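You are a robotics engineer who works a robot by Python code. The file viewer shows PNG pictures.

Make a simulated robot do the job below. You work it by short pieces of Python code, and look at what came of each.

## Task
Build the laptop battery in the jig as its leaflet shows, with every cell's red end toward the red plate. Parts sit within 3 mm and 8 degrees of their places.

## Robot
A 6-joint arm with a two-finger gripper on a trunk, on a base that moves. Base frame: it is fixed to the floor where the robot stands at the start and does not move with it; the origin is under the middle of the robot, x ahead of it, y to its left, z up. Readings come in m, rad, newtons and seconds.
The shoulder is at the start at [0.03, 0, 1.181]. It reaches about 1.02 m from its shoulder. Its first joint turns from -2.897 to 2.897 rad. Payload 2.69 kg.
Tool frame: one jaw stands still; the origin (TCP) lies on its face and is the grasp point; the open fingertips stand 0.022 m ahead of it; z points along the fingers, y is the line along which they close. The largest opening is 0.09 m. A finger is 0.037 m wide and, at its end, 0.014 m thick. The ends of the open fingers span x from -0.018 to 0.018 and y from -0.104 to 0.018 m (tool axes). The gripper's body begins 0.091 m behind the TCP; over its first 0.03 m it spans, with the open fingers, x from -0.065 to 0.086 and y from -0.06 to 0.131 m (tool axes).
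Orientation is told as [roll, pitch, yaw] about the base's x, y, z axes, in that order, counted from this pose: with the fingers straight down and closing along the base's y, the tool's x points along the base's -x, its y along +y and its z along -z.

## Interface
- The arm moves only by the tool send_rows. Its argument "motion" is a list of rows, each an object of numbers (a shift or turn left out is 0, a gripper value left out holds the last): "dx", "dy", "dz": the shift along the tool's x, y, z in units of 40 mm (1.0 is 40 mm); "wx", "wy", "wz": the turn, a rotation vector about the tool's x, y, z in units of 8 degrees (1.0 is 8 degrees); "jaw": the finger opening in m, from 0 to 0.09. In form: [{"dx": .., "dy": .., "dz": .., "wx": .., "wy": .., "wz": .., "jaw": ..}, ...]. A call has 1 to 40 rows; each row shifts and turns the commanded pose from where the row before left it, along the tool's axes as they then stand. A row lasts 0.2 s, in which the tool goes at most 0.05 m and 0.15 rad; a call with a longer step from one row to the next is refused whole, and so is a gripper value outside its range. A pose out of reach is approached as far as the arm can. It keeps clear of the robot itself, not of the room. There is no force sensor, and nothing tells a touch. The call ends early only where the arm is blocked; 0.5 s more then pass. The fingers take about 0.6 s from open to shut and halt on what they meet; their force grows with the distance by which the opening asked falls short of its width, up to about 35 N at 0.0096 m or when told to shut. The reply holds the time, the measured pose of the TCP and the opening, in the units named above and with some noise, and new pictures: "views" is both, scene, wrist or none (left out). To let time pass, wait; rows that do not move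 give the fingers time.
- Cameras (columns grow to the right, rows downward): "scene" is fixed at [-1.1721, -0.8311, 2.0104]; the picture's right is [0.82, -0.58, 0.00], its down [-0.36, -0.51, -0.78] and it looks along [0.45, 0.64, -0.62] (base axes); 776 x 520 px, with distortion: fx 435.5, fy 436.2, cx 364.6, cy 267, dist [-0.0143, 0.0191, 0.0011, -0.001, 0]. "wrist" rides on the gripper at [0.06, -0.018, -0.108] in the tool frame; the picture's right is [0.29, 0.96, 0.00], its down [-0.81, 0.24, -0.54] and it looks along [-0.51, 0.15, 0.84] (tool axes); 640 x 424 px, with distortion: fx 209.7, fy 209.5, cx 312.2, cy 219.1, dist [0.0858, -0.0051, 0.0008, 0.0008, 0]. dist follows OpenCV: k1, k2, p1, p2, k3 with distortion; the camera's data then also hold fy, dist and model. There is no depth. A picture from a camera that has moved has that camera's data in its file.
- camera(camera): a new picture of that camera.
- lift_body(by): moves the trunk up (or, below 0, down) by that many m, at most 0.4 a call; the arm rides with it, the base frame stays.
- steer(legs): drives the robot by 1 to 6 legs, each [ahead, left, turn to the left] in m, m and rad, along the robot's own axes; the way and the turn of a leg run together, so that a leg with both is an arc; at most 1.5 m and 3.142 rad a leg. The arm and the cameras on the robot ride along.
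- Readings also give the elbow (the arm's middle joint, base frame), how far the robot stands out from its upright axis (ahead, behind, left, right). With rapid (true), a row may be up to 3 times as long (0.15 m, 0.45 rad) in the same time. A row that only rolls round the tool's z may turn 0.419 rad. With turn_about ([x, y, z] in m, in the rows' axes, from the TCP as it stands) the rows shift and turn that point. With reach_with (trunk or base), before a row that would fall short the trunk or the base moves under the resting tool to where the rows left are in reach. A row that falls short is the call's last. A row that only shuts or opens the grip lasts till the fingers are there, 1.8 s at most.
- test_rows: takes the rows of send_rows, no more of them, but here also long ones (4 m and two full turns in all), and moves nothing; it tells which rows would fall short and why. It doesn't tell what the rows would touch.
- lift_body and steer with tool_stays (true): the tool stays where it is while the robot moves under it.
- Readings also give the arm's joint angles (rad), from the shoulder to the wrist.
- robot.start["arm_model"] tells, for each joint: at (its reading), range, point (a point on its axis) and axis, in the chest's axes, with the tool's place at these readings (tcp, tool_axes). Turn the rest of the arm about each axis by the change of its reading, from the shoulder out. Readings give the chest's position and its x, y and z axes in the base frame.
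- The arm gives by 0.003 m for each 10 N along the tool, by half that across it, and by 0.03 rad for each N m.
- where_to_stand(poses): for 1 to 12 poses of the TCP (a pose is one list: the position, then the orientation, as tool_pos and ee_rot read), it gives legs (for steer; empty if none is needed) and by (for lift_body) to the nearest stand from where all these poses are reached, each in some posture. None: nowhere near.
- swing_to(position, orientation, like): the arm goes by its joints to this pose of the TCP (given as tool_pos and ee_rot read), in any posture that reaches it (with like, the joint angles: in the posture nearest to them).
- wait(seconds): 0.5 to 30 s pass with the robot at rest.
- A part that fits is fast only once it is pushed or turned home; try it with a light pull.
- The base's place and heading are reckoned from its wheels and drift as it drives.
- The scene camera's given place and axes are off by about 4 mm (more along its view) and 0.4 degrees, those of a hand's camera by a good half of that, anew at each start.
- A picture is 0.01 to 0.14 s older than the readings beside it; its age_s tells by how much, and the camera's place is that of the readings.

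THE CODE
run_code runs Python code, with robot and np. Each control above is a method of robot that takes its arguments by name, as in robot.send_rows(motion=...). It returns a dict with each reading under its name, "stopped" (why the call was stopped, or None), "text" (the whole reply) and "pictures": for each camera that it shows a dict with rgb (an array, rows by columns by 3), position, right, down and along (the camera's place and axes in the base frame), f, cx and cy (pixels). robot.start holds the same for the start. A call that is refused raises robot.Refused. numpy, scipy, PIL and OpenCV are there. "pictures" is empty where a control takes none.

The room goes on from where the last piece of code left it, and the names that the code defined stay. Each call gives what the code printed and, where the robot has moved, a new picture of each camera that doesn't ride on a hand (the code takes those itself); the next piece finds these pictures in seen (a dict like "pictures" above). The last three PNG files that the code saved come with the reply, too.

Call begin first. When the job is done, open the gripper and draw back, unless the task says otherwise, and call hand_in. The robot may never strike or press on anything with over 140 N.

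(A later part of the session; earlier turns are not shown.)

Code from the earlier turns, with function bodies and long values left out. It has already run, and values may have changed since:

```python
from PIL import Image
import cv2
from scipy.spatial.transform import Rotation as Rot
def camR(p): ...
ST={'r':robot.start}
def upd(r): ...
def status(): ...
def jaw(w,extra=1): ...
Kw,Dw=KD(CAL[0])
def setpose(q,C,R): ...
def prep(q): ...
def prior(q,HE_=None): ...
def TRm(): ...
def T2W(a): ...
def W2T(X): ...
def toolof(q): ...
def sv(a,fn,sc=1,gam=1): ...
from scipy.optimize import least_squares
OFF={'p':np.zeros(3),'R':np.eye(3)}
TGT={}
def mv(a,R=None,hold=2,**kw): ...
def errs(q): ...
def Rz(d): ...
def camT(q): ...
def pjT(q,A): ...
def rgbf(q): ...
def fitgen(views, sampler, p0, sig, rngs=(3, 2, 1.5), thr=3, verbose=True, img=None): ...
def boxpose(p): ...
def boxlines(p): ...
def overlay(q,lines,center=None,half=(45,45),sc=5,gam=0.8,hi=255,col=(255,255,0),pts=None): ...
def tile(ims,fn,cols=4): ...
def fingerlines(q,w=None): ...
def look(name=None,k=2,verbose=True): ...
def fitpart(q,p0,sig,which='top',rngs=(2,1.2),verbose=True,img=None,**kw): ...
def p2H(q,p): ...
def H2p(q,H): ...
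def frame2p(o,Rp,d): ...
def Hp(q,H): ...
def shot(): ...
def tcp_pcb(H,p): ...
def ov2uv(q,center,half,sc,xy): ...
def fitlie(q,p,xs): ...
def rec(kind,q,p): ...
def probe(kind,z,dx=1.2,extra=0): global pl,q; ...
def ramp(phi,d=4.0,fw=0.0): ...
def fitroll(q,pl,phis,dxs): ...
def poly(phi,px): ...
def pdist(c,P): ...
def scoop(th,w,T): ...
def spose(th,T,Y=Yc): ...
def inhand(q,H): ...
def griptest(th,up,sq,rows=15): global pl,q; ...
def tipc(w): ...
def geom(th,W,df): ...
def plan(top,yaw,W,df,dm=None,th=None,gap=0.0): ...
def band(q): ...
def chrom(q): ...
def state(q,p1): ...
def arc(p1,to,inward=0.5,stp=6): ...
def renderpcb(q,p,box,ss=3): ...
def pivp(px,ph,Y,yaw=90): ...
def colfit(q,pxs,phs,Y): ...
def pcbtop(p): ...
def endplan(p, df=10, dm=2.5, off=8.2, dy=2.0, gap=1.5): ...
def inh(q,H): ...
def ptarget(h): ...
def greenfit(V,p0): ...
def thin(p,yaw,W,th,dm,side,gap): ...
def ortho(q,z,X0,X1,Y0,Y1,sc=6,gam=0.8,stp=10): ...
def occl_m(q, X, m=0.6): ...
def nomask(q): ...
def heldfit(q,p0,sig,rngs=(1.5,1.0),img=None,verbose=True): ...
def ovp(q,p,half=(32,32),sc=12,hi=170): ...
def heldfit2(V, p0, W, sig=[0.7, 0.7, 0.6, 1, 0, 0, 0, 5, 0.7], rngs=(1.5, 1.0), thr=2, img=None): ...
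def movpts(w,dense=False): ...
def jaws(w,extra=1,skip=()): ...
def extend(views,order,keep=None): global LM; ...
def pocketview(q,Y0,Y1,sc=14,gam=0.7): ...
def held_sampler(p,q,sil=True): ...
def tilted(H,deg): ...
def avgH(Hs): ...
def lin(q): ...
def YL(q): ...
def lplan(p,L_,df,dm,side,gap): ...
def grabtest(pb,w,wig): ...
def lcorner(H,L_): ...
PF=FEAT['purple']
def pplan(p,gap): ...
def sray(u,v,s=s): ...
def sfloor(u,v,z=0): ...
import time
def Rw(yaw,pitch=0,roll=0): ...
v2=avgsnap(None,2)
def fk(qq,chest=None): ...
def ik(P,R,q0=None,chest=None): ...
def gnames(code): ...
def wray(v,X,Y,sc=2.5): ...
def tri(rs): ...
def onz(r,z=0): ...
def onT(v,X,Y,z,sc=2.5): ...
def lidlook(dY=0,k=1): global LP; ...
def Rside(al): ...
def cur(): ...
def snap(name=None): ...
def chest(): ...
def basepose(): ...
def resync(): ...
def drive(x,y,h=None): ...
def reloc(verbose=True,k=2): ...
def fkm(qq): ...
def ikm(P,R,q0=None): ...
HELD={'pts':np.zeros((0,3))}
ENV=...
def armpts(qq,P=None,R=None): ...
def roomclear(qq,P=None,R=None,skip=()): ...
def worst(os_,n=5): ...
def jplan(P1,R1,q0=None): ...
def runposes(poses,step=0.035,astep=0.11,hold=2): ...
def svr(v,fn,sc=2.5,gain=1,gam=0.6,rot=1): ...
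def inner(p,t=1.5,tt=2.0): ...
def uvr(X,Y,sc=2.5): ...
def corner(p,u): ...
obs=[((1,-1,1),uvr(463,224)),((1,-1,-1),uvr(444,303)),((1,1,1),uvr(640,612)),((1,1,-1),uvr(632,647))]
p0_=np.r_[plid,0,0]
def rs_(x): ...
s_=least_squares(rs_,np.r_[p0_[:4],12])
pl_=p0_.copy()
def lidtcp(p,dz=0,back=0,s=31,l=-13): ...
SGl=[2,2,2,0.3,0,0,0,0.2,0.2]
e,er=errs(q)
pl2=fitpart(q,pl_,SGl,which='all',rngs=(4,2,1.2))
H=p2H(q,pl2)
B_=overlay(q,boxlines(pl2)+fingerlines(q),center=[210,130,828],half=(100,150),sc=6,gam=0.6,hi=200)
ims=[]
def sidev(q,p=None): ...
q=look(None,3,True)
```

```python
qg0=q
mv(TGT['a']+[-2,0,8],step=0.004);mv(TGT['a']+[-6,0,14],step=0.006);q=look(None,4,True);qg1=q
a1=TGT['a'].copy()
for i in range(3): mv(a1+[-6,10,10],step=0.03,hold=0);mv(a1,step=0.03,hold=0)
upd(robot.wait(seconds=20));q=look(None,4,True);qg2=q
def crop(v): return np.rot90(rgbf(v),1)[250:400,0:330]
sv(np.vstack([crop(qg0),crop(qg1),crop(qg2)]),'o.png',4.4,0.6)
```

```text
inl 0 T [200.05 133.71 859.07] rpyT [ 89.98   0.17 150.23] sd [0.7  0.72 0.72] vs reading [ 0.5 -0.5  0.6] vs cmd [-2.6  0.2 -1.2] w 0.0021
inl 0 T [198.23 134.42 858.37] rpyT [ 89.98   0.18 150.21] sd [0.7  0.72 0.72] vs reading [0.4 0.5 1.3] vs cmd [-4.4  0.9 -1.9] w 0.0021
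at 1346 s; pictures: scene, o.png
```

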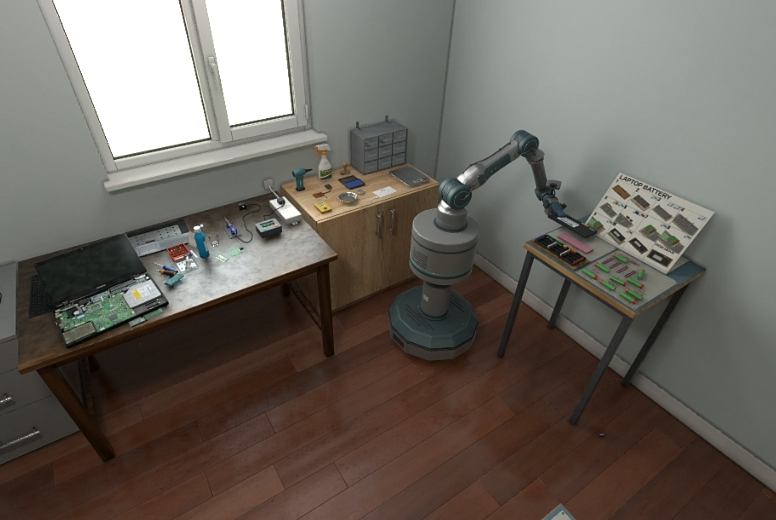

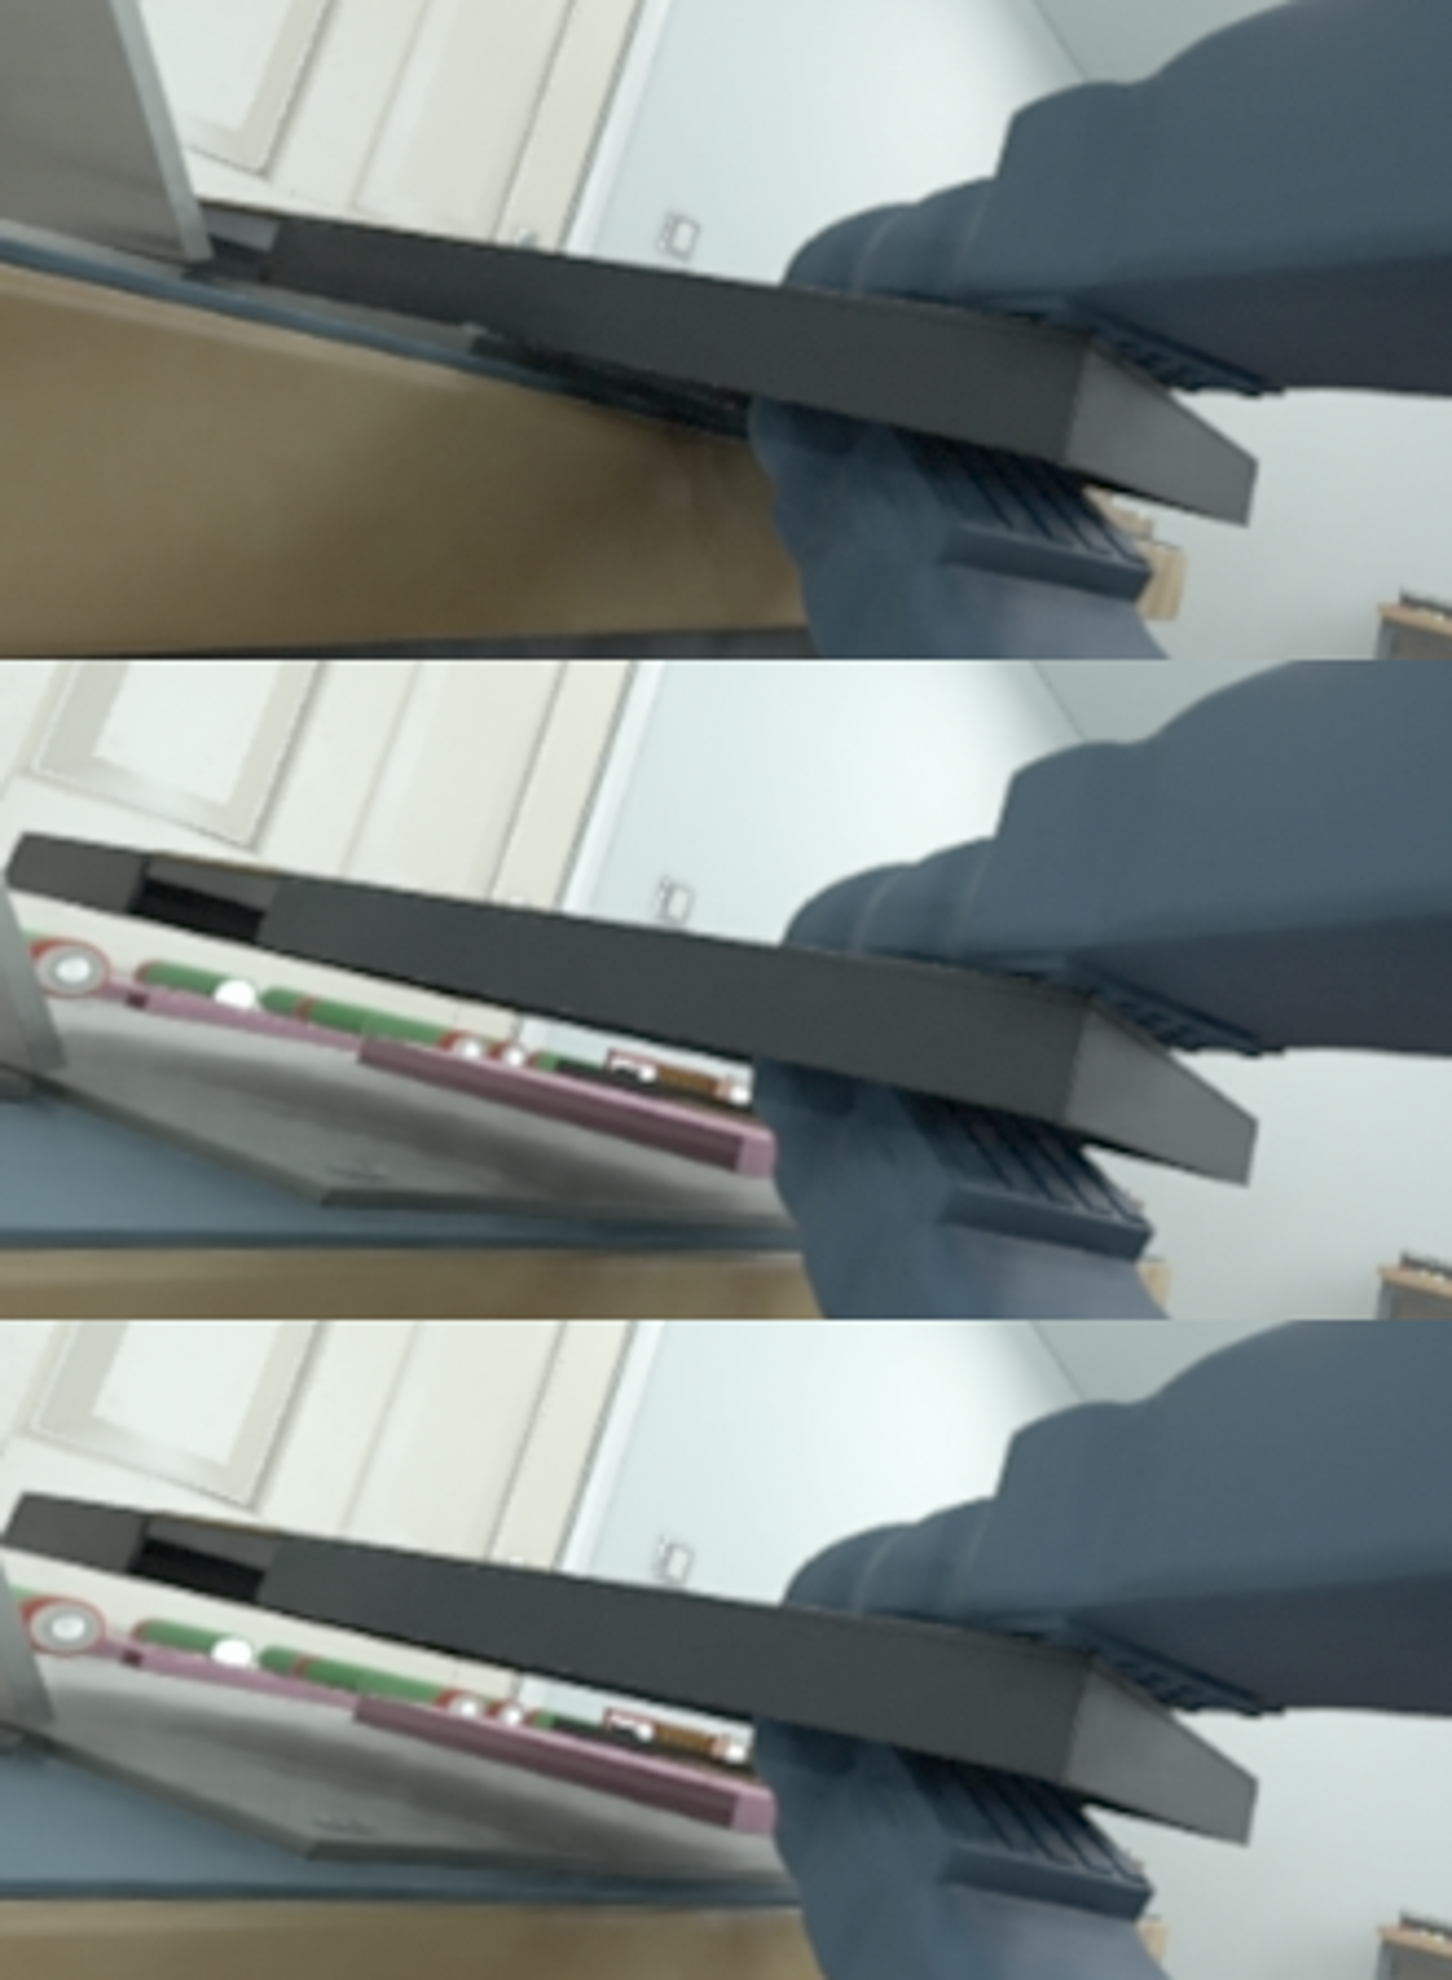

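```python
mv([170,150,930],step=0.02);mv([150,170,1010],step=0.02);q=look(None,8,True);status();qh=q
Hl=dict(H);Hl['t']=H['t']+[0,3.3,0];pe=H2p(q,Hl)
v=nomask(q)
B_=overlay(q,boxlines(pe),center=corner(pe,(0.25,-1,0)),half=(70,165),sc=6,gam=0.6,hi=200);A_=overlay(q,[],center=corner(pe,(0.25,-1,0)),half=(70,165),sc=6,gam=0.5,hi=160)
tile([np.rot90(A_,-1),np.rot90(B_,-1)],'o.png',1)
```

```text
inl 0 T [ 148.39  171.79 1009.51] rpyT [ 90.01   0.19 150.26] sd [0.7  0.72 0.72] vs reading [0.3 0.1 0.4] vs cmd [-3.4  1.1 -1. ] w 0.0021
t 1349.4 pos [0.6556 0.1462 1.0091] rpy [ 89.95   0.17 146.16] w 0.0021 q [ 0.18  0.58  0.    1.9  -1.25  1.81 -2.19]
at 1349 s; pictures: scene, o.png
```

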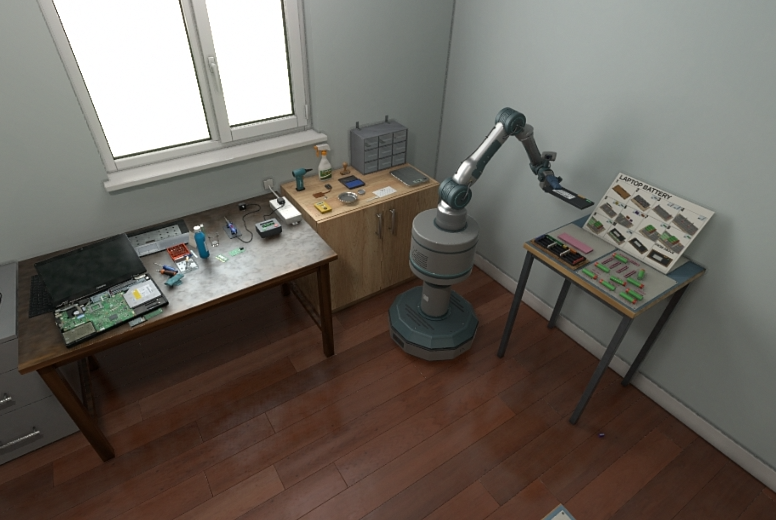

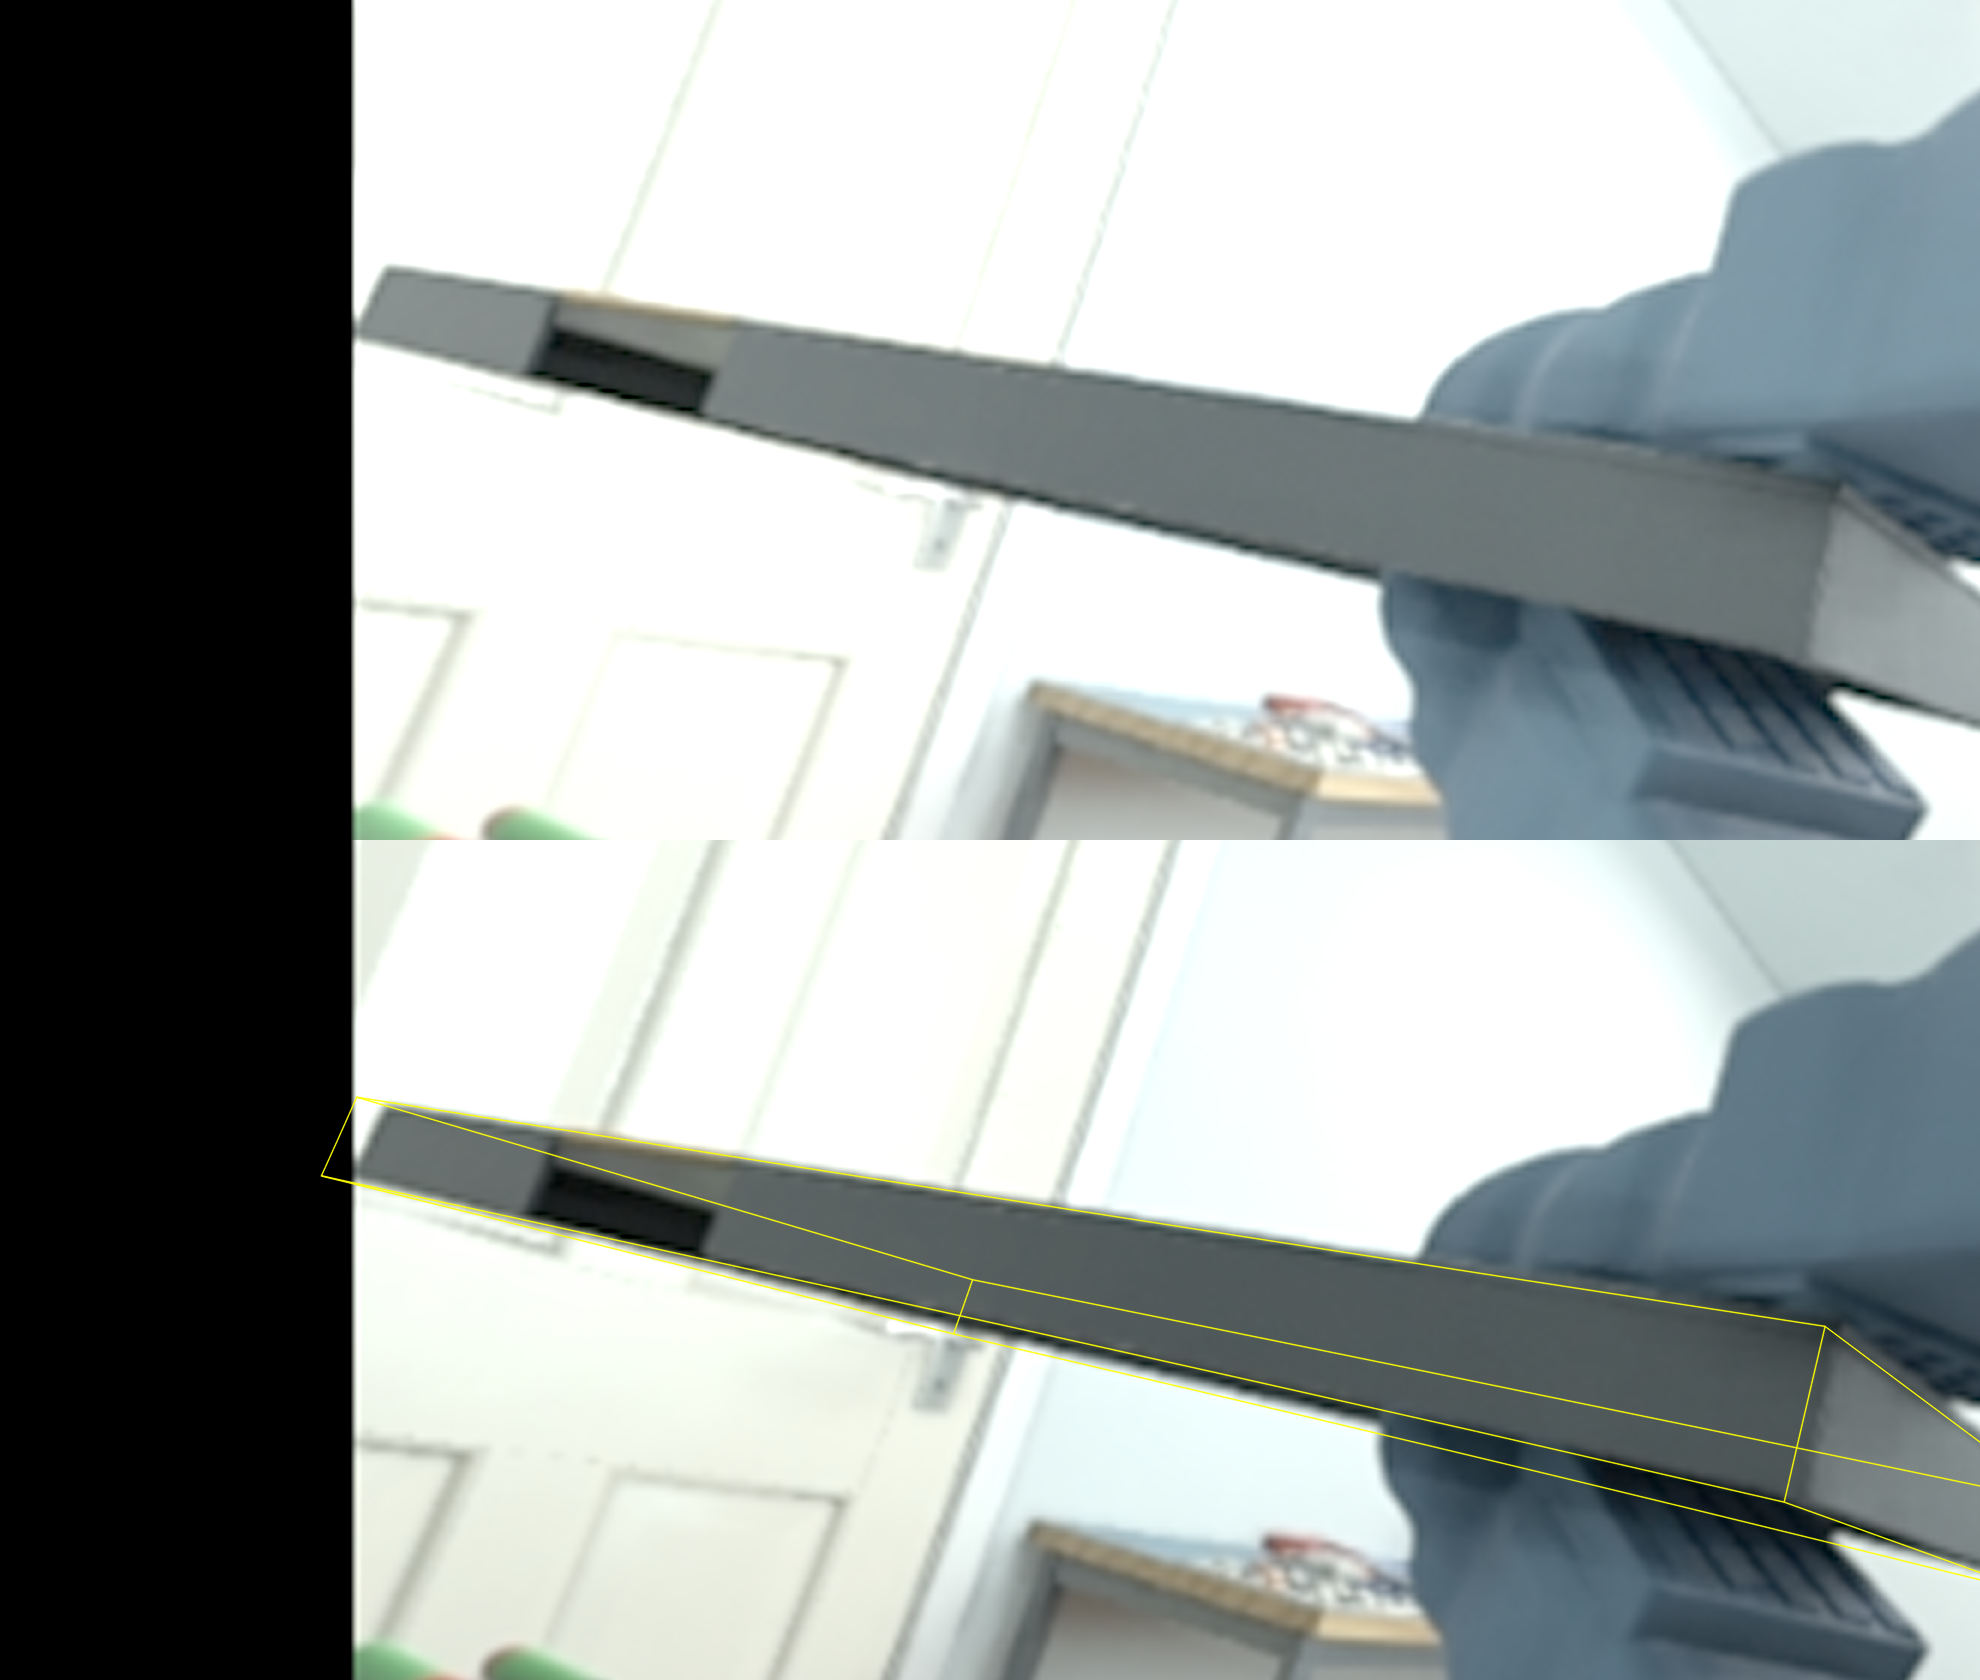

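```python
def segs_sampler(segs):
    U=[];Tn=[]
    for a_,b_,n in segs:
        a_,b_=np.array(a_,float),np.array(b_,float);U+=list(np.linspace(a_,b_,n));Tn+=[(b_-a_)/np.linalg.norm(b_-a_)]*n
    U=np.array(U);Tn=np.array(Tn)
    def smp(p,q):
        def f(p):
            c_,Rb,d=boxpose(p);return c_+(U*d/2)@Rb.T,Tn@Rb.T
        return f
    return smp
LSEG=[((0.45,-1,1),(-0.1,-1,1),20),((-0.65,-1,1),(-0.93,-1,1),8),((-1,-1,.6),(-1,-1,-.5),6),((1,-1,.7),(1,-1,-.7),12),((1,0.1,1),(1,0.9,1),12),((1,1,.7),(1,1,-.7),10),((1,0.4,-1),(1,0.9,-1),8),
      ((-1,-0.9,-1),(-1,0.9,-1),16),((-0.95,1,-1),(-0.1,1,-1),16)]
lsm=segs_sampler(LSEG)
pe2=pe.copy();pe2[3]-=1.0;pe2[0]-=2;pe2[1]+=1
pf=fitgen([v],lsm,pe2,[4,4,2,2,0,0,0.6,1,1],rngs=(6,4,2,1.5),thr=2)
Hl=p2H(q,pf);print(Hl,np.degrees(np.arctan2(-Hl['R'][0,0],-Hl['R'][2,0])))
for u in ((1,-1,1),(1,1,1),(-1,-1,1),(-1,1,1)): print(u,(Hl['t']+Hl['R']@(np.array(u)*[Hl['d'][0]/2,Hl['d'][1]/2,0])).round(1))
B_=overlay(q,boxlines(pf),center=corner(pe,(0.55,-1,0)),half=(75,165),sc=6,gam=0.7,hi=230);Image.fromarray(np.rot90(B_,-1)).save('o.png')
```

```text
fit [ 136.35   95.35 1009.72   90.08  219.66   87.71   11.62    0.63    0.34] sd [0.2  0.09 0.07 0.04 0.   0.   0.12 0.08 0.03] n 110 med 0.32
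{'t': array([27.4632,  0.1157, 72.3469]), 'R': array([[-0.4974, -0.8675,  0.0098],
       [-0.0042,  0.0138,  0.9999],
       [-0.8675,  0.4973, -0.0105]]), 'd': array([219.6574,  87.7104,  11.6191])} 29.825863743785554
(1, -1, 1) [ 10.9  -1.  -44.7]
(1, 1, 1) [-65.2   0.3  -1.1]
(-1, -1, 1) [120.1  -0.  145.8]
(-1, 1, 1) [ 44.    1.2 189.4]
at 1349 s; pictures: o.png
```

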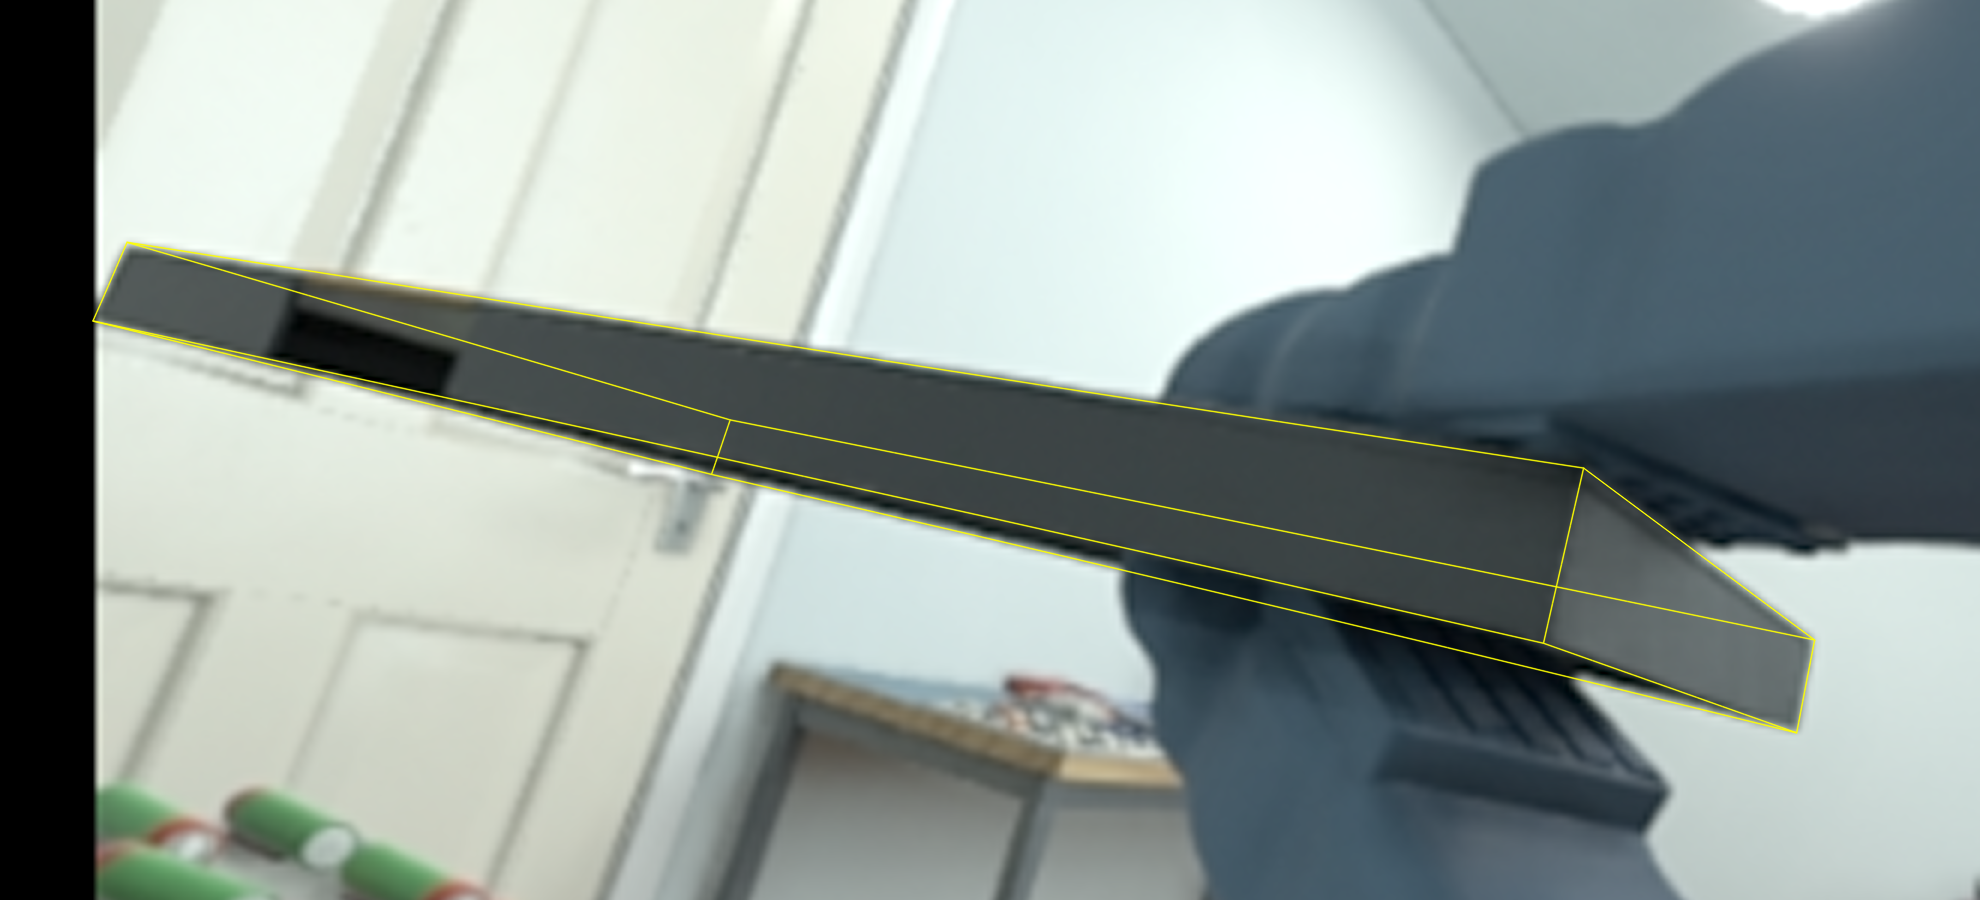

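```python
Rl=Hl['R'];rv=Rot.from_matrix(Rl).as_rotvec()
HLID=dict(Hl)
BR=np.c_[-Rl[:,2],Rl[:,1],Rl[:,0]]           # blade axes (forward,left,up) in tool
BO=Hl['t']+Rl@[-Hl['d'][0]/2,25,-11.5]         # blade tip, lower edge, 25 left of the middle
print(BO,np.linalg.det(BR))
HELD['pts']=np.array([Hl['t']+Rl@[x,y,z] for x in np.linspace(-110,110,9) for y in(-44,0,44) for z in(0,-11.5)])
def Rblade(yaw,lean=0,roll=0): return Rz(yaw)@Rot.from_euler('y',-lean,degrees=True).as_matrix()@Rot.from_euler('x',-roll,degrees=True).as_matrix()  # lean>0: top goes back; roll>0: left corner goes down
def bl(p,yaw,lean=0,roll=0):
    Rt_=Rblade(yaw,lean,roll)@BR.T;return np.array(p,float)-Rt_@BO,TRm()@Rt_
def blade(P,R):
    Rt_=TRm().T@R;Rb=Rt_@BR;e=Rot.from_matrix(Rb).as_euler('xyz',degrees=True);return W2T(P)+Rt_@BO,np.array([e[2],-e[1],-e[0]])
ENV['leg']=np.array([-37.5,-435.6,770,0,25,25,770.]);ENV['legL']=np.array([-37.5,70,770,0,25,25,770.]);ENV['top']=np.array([181,-187,822,0,505,566,75.])
ENV['table2']=np.array([-1500,-1000,830,0,1180,470,830.])
a_,R_=bl([100,340,820],0);print(a_,blade(T2W(a_),R_))
ps=jplan(T2W(a_),R_,[0.4,0.2,0,1.5,-0.6,1.4,-1.8])
print(np.array([blade(*p_)[0] for p_ in ps[::3]]).round(0))
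print('door wall',W2T(onz(wray(v2,310,487,2))),W2T(onz(wray(v2,560,412,2))),'table2 leg',W2T(onz(wray(v2,647,525,2))))
for B_ in ((-560,-750),(-500,-720),(-480,-600)):
  for p_,y_ in (([20,-552,0],20),([-60,-530,0],-20),([-125,-450,0],-20),([-135,-450,0],0),([-55,-437,0],0)):
    a_,R_=bl(p_,y_);ch=(T2W([B_[0],B_[1],930]),np.eye(3));qq,e=ik(T2W(a_),R_,[0,1.8,0,1,-1.2,0.6,-0.5],ch);print(B_,p_,round(e,4),qq.round(2),W2T(fk(qq,ch)[0][3]).round(0))
```

```text
[ 60.2873 -10.5748 180.1796] 0.9999999999999996
[  88.1254  302.8466 1006.2517] (array([100., 340., 820.]), array([ 0., -0.,  0.]))
q [ 0.72  0.1   0.    2.    0.42  1.39 -2.37] [('held-tray', 4), ('held-top', 12), ('held-legL', 61), ('held-leaf', 69), ('arm-wall', 100)]
[[ 87. -14. 984.]
 [ 13.   6. 936.]
 [-42.  47. 889.]
 [-73. 101. 847.]
 [-79. 162. 814.]
 [-61. 223. 792.]
 [-21. 276. 785.]
 [ 35. 316. 794.]
 [100. 340. 820.]]
door wall [  -18.9785 -1312.1504     0.    ] [ -797.7459 -1305.0818     0.    ] table2 leg [-945.5387 -806.9477    0.    ]
(-560, -750) [20, -552, 0] 0.0191 [-0.02  2.06  0.    0.53 -2.42 -0.77  0.75] [-193. -718.  706.]
(-560, -750) [-60, -530, 0] 0.0 [-0.12  1.89  0.    1.26 -1.01 -0.52 -0.01] [-165. -678.  767.]
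(-560, -750) [-125, -450, 0] 0.0 [-0.37  1.88  0.    1.37 -0.66 -0.6  -0.14] [-192. -590.  769.]
(-560, -750) [-135, -450, 0] 0.0 [-0.29  1.89  0.    1.27 -1.17 -0.53 -0.03] [-182. -617.  768.]
(-560, -750) [-55, -437, 0] 0.0 [-0.26  1.94  0.    0.98  1.5   0.49 -2.68] [-186. -631.  749.]
(-500, -720) [20, -552, 0] 0.0 [ 0.04  2.01  0.    0.74 -2.35 -0.73  0.57] [-121. -707.  723.]
(-500, -720) [-60, -530, 0] 0.0 [-0.07  1.88  0.    1.43 -0.85 -0.62 -0.27] [-101. -667.  768.]
(-500, -720) [-125, -450, 0] 0.0 [-0.36  1.9   0.    1.52 -0.54 -0.74 -0.3 ] [-133. -564.  764.]
(-500, -720) [-135, -450, 0] 0.0 [-0.27  1.89  0.    1.45 -0.95 -0.61 -0.32] [-119. -594.  768.]
(-500, -720) [-55, -437, 0] 0.0 [-0.24  1.89  0.    1.23 -1.29 -0.52  0.04] [-116. -606.  766.]
(-480, -600) [20, -552, 0] 0.0 [ 0.27  1.99  0.    0.8  -2.47 -0.76  0.44] [-105. -669.  730.]
(-480, -600) [-60, -530, 0] 0.0 [ 0.29  1.89  0.    1.47 -1.1  -0.59 -0.39] [ -88. -680.  767.]
(-480, -600) [-125, -450, 0] 0.0 [ 0.04  1.92  0.    1.61 -0.74 -0.76 -0.55] [ -85. -588.  754.]
(-480, -600) [-135, -450, 0] 0.0 [ 0.09  1.9   0.    1.53 -1.11 -0.59 -0.55] [ -81. -607.  763.]
(-480, -600) [-55, -437, 0] 0.0 [ 0.05  1.88  0.    1.34 -1.39 -0.53 -0.17] [ -78. -592.  769.]
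at 1349 s; pictures: none, as the robot has not moved
```

```python
mv([150,260,1090],step=0.025);status()
a_,R_=bl([100,360,900],0)
qa=np.array(ST['r']['joint angles']);ps=jplan(T2W(a_),R_,[0.7,0.1,0,1.8,0.4,1.4,-2.3])
B_=np.array([blade(*p_)[0] for p_ in ps]);print(B_[::3].round(0));print('dist to robot axis',np.hypot(*(T2W(B_)[:,:2]-basepose()[:2]).T).min())
```

```text
t 1351.4 pos [0.662  0.2363 1.0889] rpy [ 89.95   0.23 146.16] w 0.0021 q [ 0.    0.44  0.    1.86 -1.16  1.98 -2.31]
q [ 0.68  0.01  0.    1.87  0.42  1.57 -2.25] [('held-leaf', 82), ('held-tray', 87), ('held-top', 95), ('arm-wall', 100), ('hand-wall', 114)]
[[  90.   72. 1061.]
 [  23.   81. 1008.]
 [ -27.  111.  958.]
 [ -54.  157.  914.]
 [ -57.  211.  882.]
 [ -37.  265.  863.]
 [   3.  312.  862.]
 [  59.  346.  878.]]
dist to robot axis 0.30250438303409294
at 1351 s; pictures: scene
```

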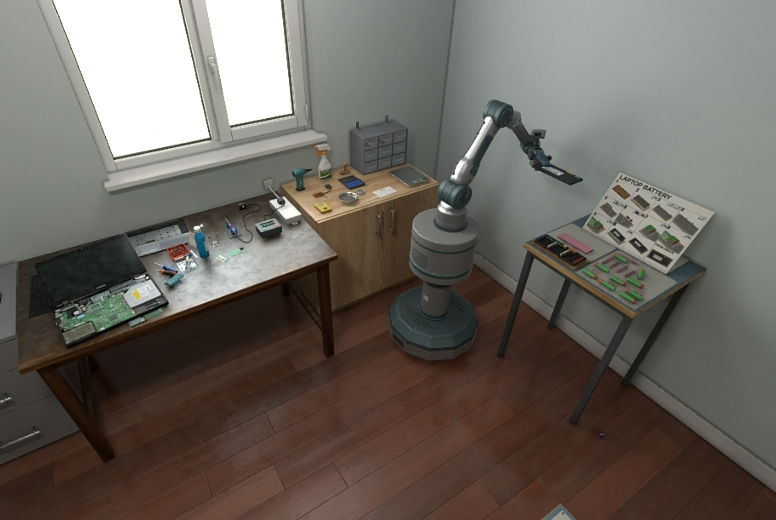

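```python
runposes(ps,step=0.025,astep=0.08);status()
drive(0.05,0.28);drive(-0.10,-0.02);drive(-0.08,-0.62);status()
q=look(None,3,True);sv(np.rot90(rgbf(q),1),'a.png',2,0.6)
```

```text
t 1362.6 pos [0.6035 0.3045 1.0831] rpy [ -0.23 -29.51  84.97] w 0.0021 q [ 0.67 -0.01  0.    1.89  0.42  1.56 -2.24]
base [ 0.053  0.286 -0.016] None
base [-0.103 -0.016 -0.028] None
base [-0.081 -0.62  -0.035] None
t 1370.9 pos [ 0.2602 -0.7791  1.0838] rpy [ -0.23 -29.45  83.25] w 0.0021 q [ 0.67 -0.01  0.    1.89  0.42  1.56 -2.24]
inl 0 T [-180.06 -779.55 1083.91] rpyT [ -0.22 -29.42  87.34] sd [0.72 0.71 0.72] vs reading [ 0.4 -0.2  0.1] vs cmd [ 0.4 -0.2  0.1] w 0.0021
at 1371 s; pictures: scene, a.png
```

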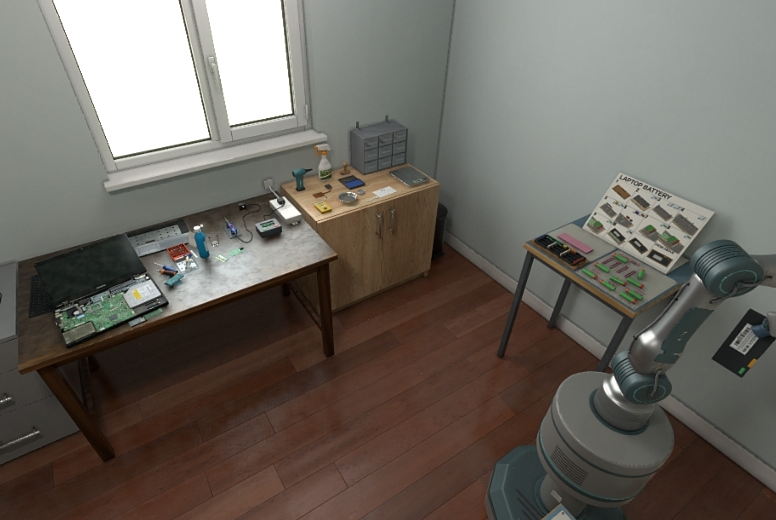

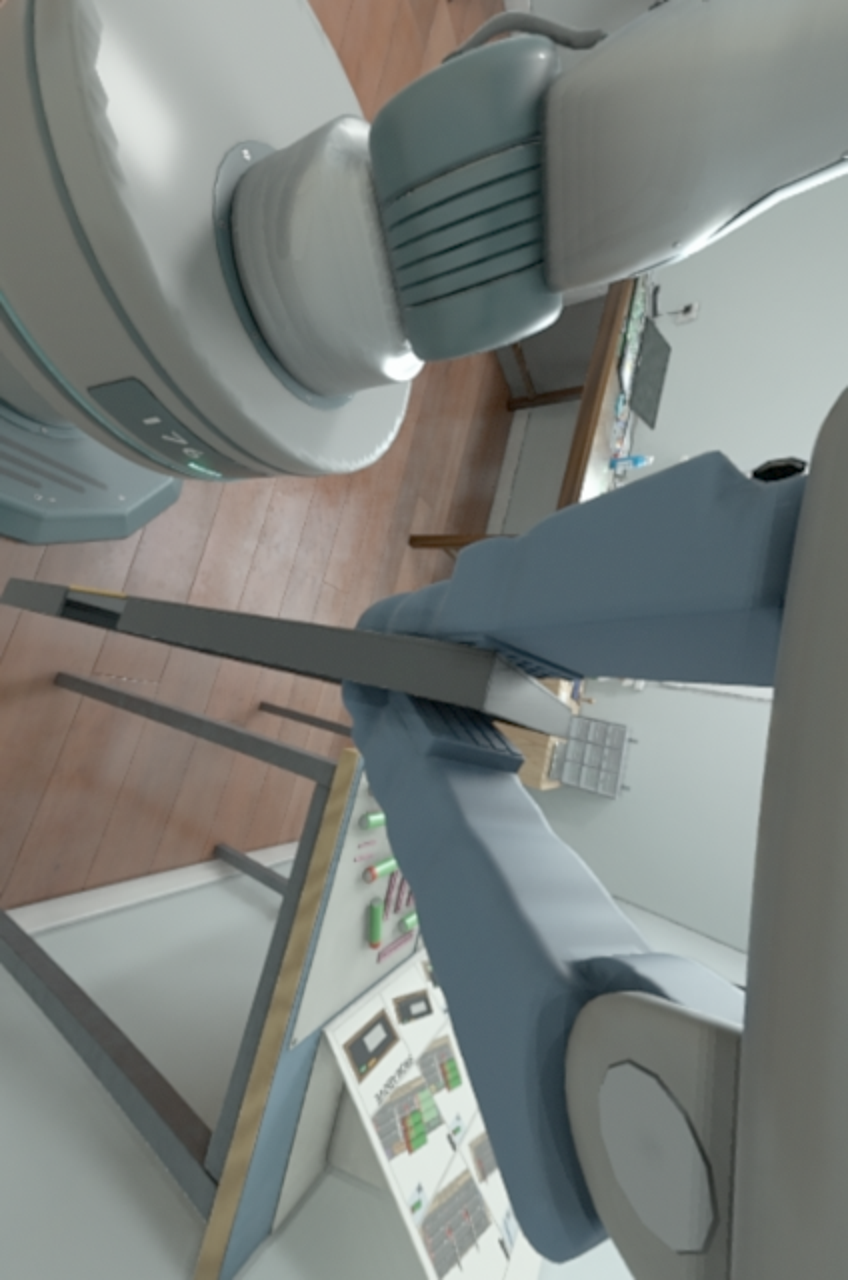

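```python
def bcheck(wps,skip=()):
    qq=np.array(ST['r']['joint angles'],float);p0,e0=blade(T2W(TGT['a']),TGT['R']);x0=np.r_[p0,e0];O=[];Q=[];em=0
    for w in wps:
        x1=np.r_[w[0],(list(w[1:])+[0,0])[:3]];n=int(max(2,np.linalg.norm(x1[:3]-x0[:3])/50,np.abs(x1[3:]-x0[3:]).max()/10))
        for x in np.linspace(x0,x1,n+1)[1:]:
            a_,R_=bl(x[:3],*x[3:]);qq,e=ikm(T2W(a_),R_,qq);em=max(em,e);O.append(roomclear(qq,skip=skip));Q.append(qq)
        x0=x1
    Q=np.array(Q);print('ik err %.4f'%em,'qmin',Q.min(0).round(2),'qmax',Q.max(0).round(2),worst(O,6));return em<1e-3
BT={}
def bmv(p,yaw=None,lean=None,roll=None,step=0.01,astep=0.05,hold=2):
    for k,v in(('yaw',yaw),('lean',lean),('roll',roll)):
        if v is not None: BT[k]=v
    BT['p']=np.array(p,float);a_,R_=bl(p,BT['yaw'],BT['lean'],BT['roll']);return mv(a_,R_,step=step,astep=astep,hold=hold)
BT.update(yaw=0,lean=0,roll=0)
print(W2T(np.r_[basepose()[:2],0]))
ok=bcheck([([-30,-680,850],0),([-40,-670,50],0)])
if ok:
    bmv([-30,-680,850],0,step=0.03);bmv([-40,-670,50],step=0.035);status()
    q=look(None,6,False);print(blade(q['P'],q['R']));sv(np.rot90(rgbf(q),1),'a.png',2.5,0.6)
```

```text
[-541.4579 -654.5284    0.    ]
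ik err 0.0000 qmin [ 0.39  0.08  0.    1.04  0.45  0.57 -2.94] qmax [ 0.57  1.89  0.    1.97  1.04  1.49 -2.07] [('held-floor', 49), ('held-top', 187), ('held-leg', 202), ('hand-floor', 207), ('hand-top', 216), ('held-cells', 217)]
t 1378.5 pos [ 0.3941 -0.7191  0.2373] rpy [ -0.4  -30.02  85.26] w 0.0021 q [ 0.39  1.87  0.    1.07  0.96  0.61 -2.83]
(array([ -39.0812, -671.8123,   51.3904]), array([-0.0713,  0.1006, -0.164 ]))
at 1378 s; pictures: scene, a.png
```

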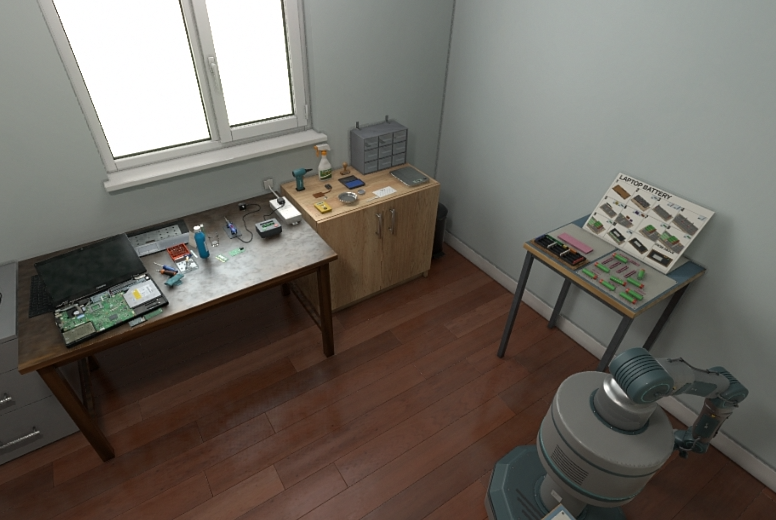

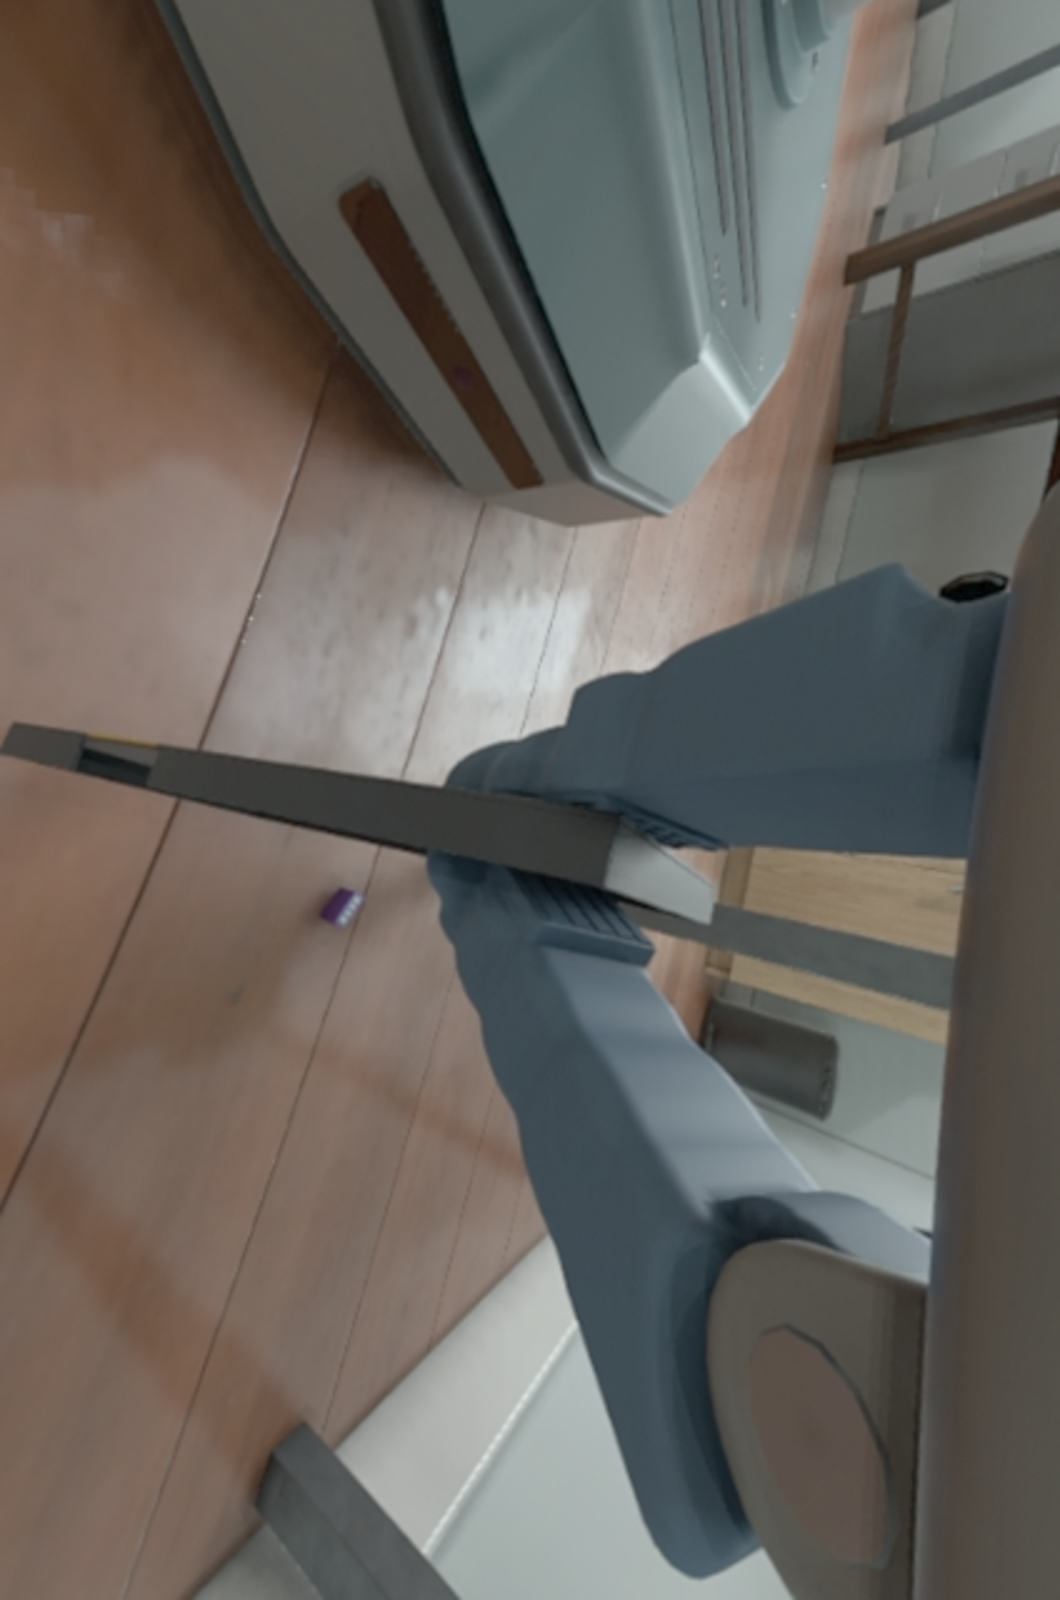

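```python
def meas(k=8):
    ps=[snap() for i in range(k)];p=ps[-1];p['rgb']=np.mean([x['rgb'] for x in ps],0).astype(np.float32)
    Cs=np.array([x['position'] for x in ps]);p['sdC']=Cs.std(0)*1e3
    setpose(p,Cs.mean(0),Rot.from_matrix([camR(x) for x in ps]).mean().as_matrix());prep(p)
    p['jaw']=ST['r']['width'];p['mask']=np.zeros((424,640),np.uint8);p['emask']=p['mask'].copy()
    C_,R_=prior(p);setpose(p,C_,R_);p['P'],p['R']=toolof(p);p['b'],p['e']=blade(p['P'],p['R']);return p
t0=time.time();m=meas(10);print(m['sdC'],m['b'],m['e'],blade(*cur()),time.time()-t0)
rs=np.array([upd(robot.wait(seconds=0.5))['tool_pos'] for i in range(6)]);print(rs.std(0)*1e3)
```

```text
[0. 0. 0.] [ -39.2662 -671.3895   51.5816] [-0.0654  0.0933 -0.1318] (array([ -38.8962, -672.2351,   51.1994]), array([-0.0773,  0.1079, -0.1963])) 5.245565891265869
[0.     0.0373 0.    ]
at 1382 s; pictures: scene
```

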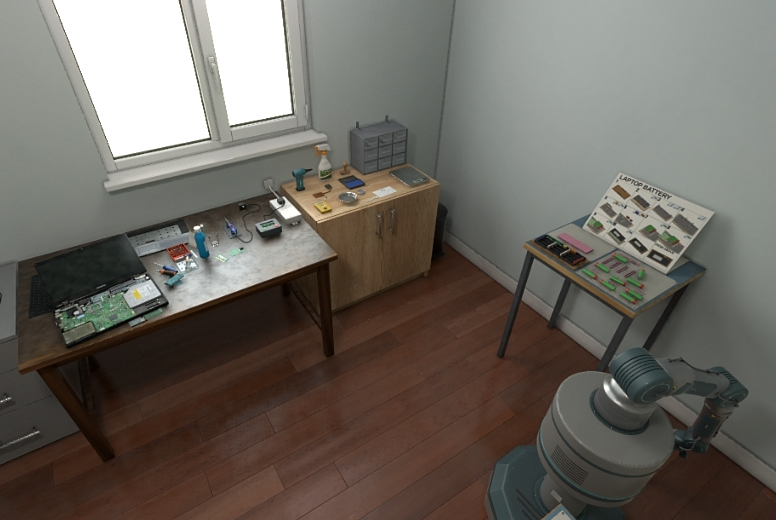

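```python
def rd(k=1):
    m=meas(k);b2,e2=blade(*cur());m['bb']=(m['b']+b2)/2;m['ee']=(m['e']+e2)/2;return m
bmv([-40,-670,10],roll=0.6,step=0.015)
rec_=[]
for z in (8,6,5,4,3,2,1,0,-1,-2,-3,-4,-5):
    bmv([-40,-670,z],step=0.004);m=rd();rec_.append((z,m['bb'][2]));print(z,m['bb'].round(2),m['ee'].round(2),'lag',round(m['bb'][2]-z,2))
    base_=np.mean([b-a for a,b in rec_[:4]])
    if len(rec_)>4 and np.mean([b-a for a,b in rec_[-2:]])-base_>1.6: break
mT=m
bmv([-40,-670,6],step=0.004);m=rd();print(m['bb'].round(2),m['ee'].round(2))
```

```text
8 [ -37.45 -670.38    7.39] [0.05 0.34 0.58] lag -0.61
6 [ -37.39 -670.1     6.82] [-0.03  0.36  0.55] lag 0.82
5 [ -37.35 -670.67    4.75] [0.07 0.31 0.65] lag -0.25
4 [ -37.82 -670.48    4.72] [0.07 0.26 0.6 ] lag 0.72
3 [ -37.64 -671.19    4.19] [0.03 0.34 0.61] lag 1.19
2 [ -36.38 -671.05    3.11] [0.01 0.33 0.62] lag 1.11
1 [ -37.89 -671.37    0.65] [0.04 0.28 0.53] lag -0.35
0 [ -38.5  -670.59   -0.46] [0.04 0.24 0.44] lag -0.46
-1 [ -38.69 -671.55   -0.66] [0.02 0.05 0.36] lag 0.34
-2 [ -39.39 -671.03    0.25] [ 0.09 -0.06  0.24] lag 2.25
-3 [ -39.3  -671.01    0.28] [ 0.11 -0.07  0.25] lag 3.28
[ -39.3  -673.08    6.25] [ 0.1  -0.07  0.75]
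at 1393 s; pictures: scene
```

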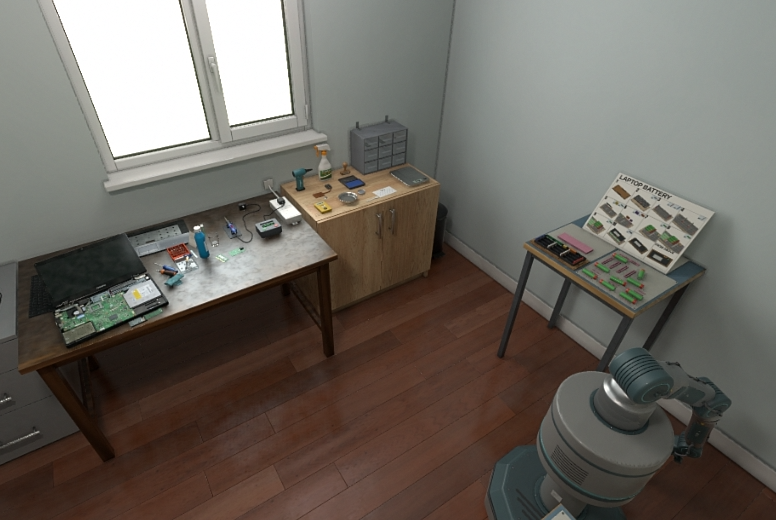

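```python
bcheck([([-40,-670,30],0),([-40,-570,30],0)])
bmv([-40,-670,30],roll=0.35,step=0.015);bmv([-35,-585,30],step=0.02);m=rd(8);print(m['bb'],m['ee'])
def fview(m,ctr,lines=(),half=(35,35),sc=12,hi=190,gam=0.7):
    return np.rot90(overlay(m,list(lines),center=np.array(ctr,float),half=half,sc=sc,gam=gam,hi=hi),-1)
def findp(m,guess,rad=45,z=8):
    uv=pjT(m,np.array(guess,float));F=cv2.GaussianBlur(PF(m)+0.5*(rgbf(m)[...,2]-rgbf(m)[...,0]),(0,0),1.5);yy,xx=np.mgrid[:424,:640];F=np.where(np.hypot(xx-uv[0],yy-uv[1])<rad,F,-99)
    j,i=np.unravel_index(F.argmax(),F.shape);w=np.clip(F-0.5*F.max(),0,None)*(np.hypot(xx-i,yy-j)<14);u,v=(w*xx).sum()/w.sum(),(w*yy).sum()/w.sum()
    x=cv2.undistortPoints(np.array([[[u,v]]],float),Kw,Dw)[0,0];C,R_=camT(m);d=R_@[x[0],x[1],1];return C+d*(z-C[2])/d[2],F.max()
pc,fm=findp(m,[4,-557,8]);print(pc,fm)
def legl(p): 
    b=np.r_[p[0],p[1],150,p[2],25,25,150];return boxlines(b)
LEG=[-37.5,-435.6,0]
tile([fview(m,pc),fview(m,[-37,-436,20],legl(LEG))],'o.png',2);sv(np.rot90(rgbf(m),1)[200:500],'a.png',3,0.6)
```

```text
ik err 0.0000 qmin [ 0.19  1.92  0.    0.9   0.89  0.56 -2.87] qmax [ 0.39  1.99  0.    1.07  1.19  0.64 -2.74] [('held-floor', 17), ('held-leg', 102), ('hand-leg', 132), ('arm-leg', 163), ('hand-floor', 175), ('arm-top', 180)]
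[ -32.6294 -585.3389   31.6003] [ 0.015  -0.1459  0.1932]
[   8.1219 -546.6837    8.    ] 24.905466
at 1395 s; pictures: scene, o.png, a.png
```

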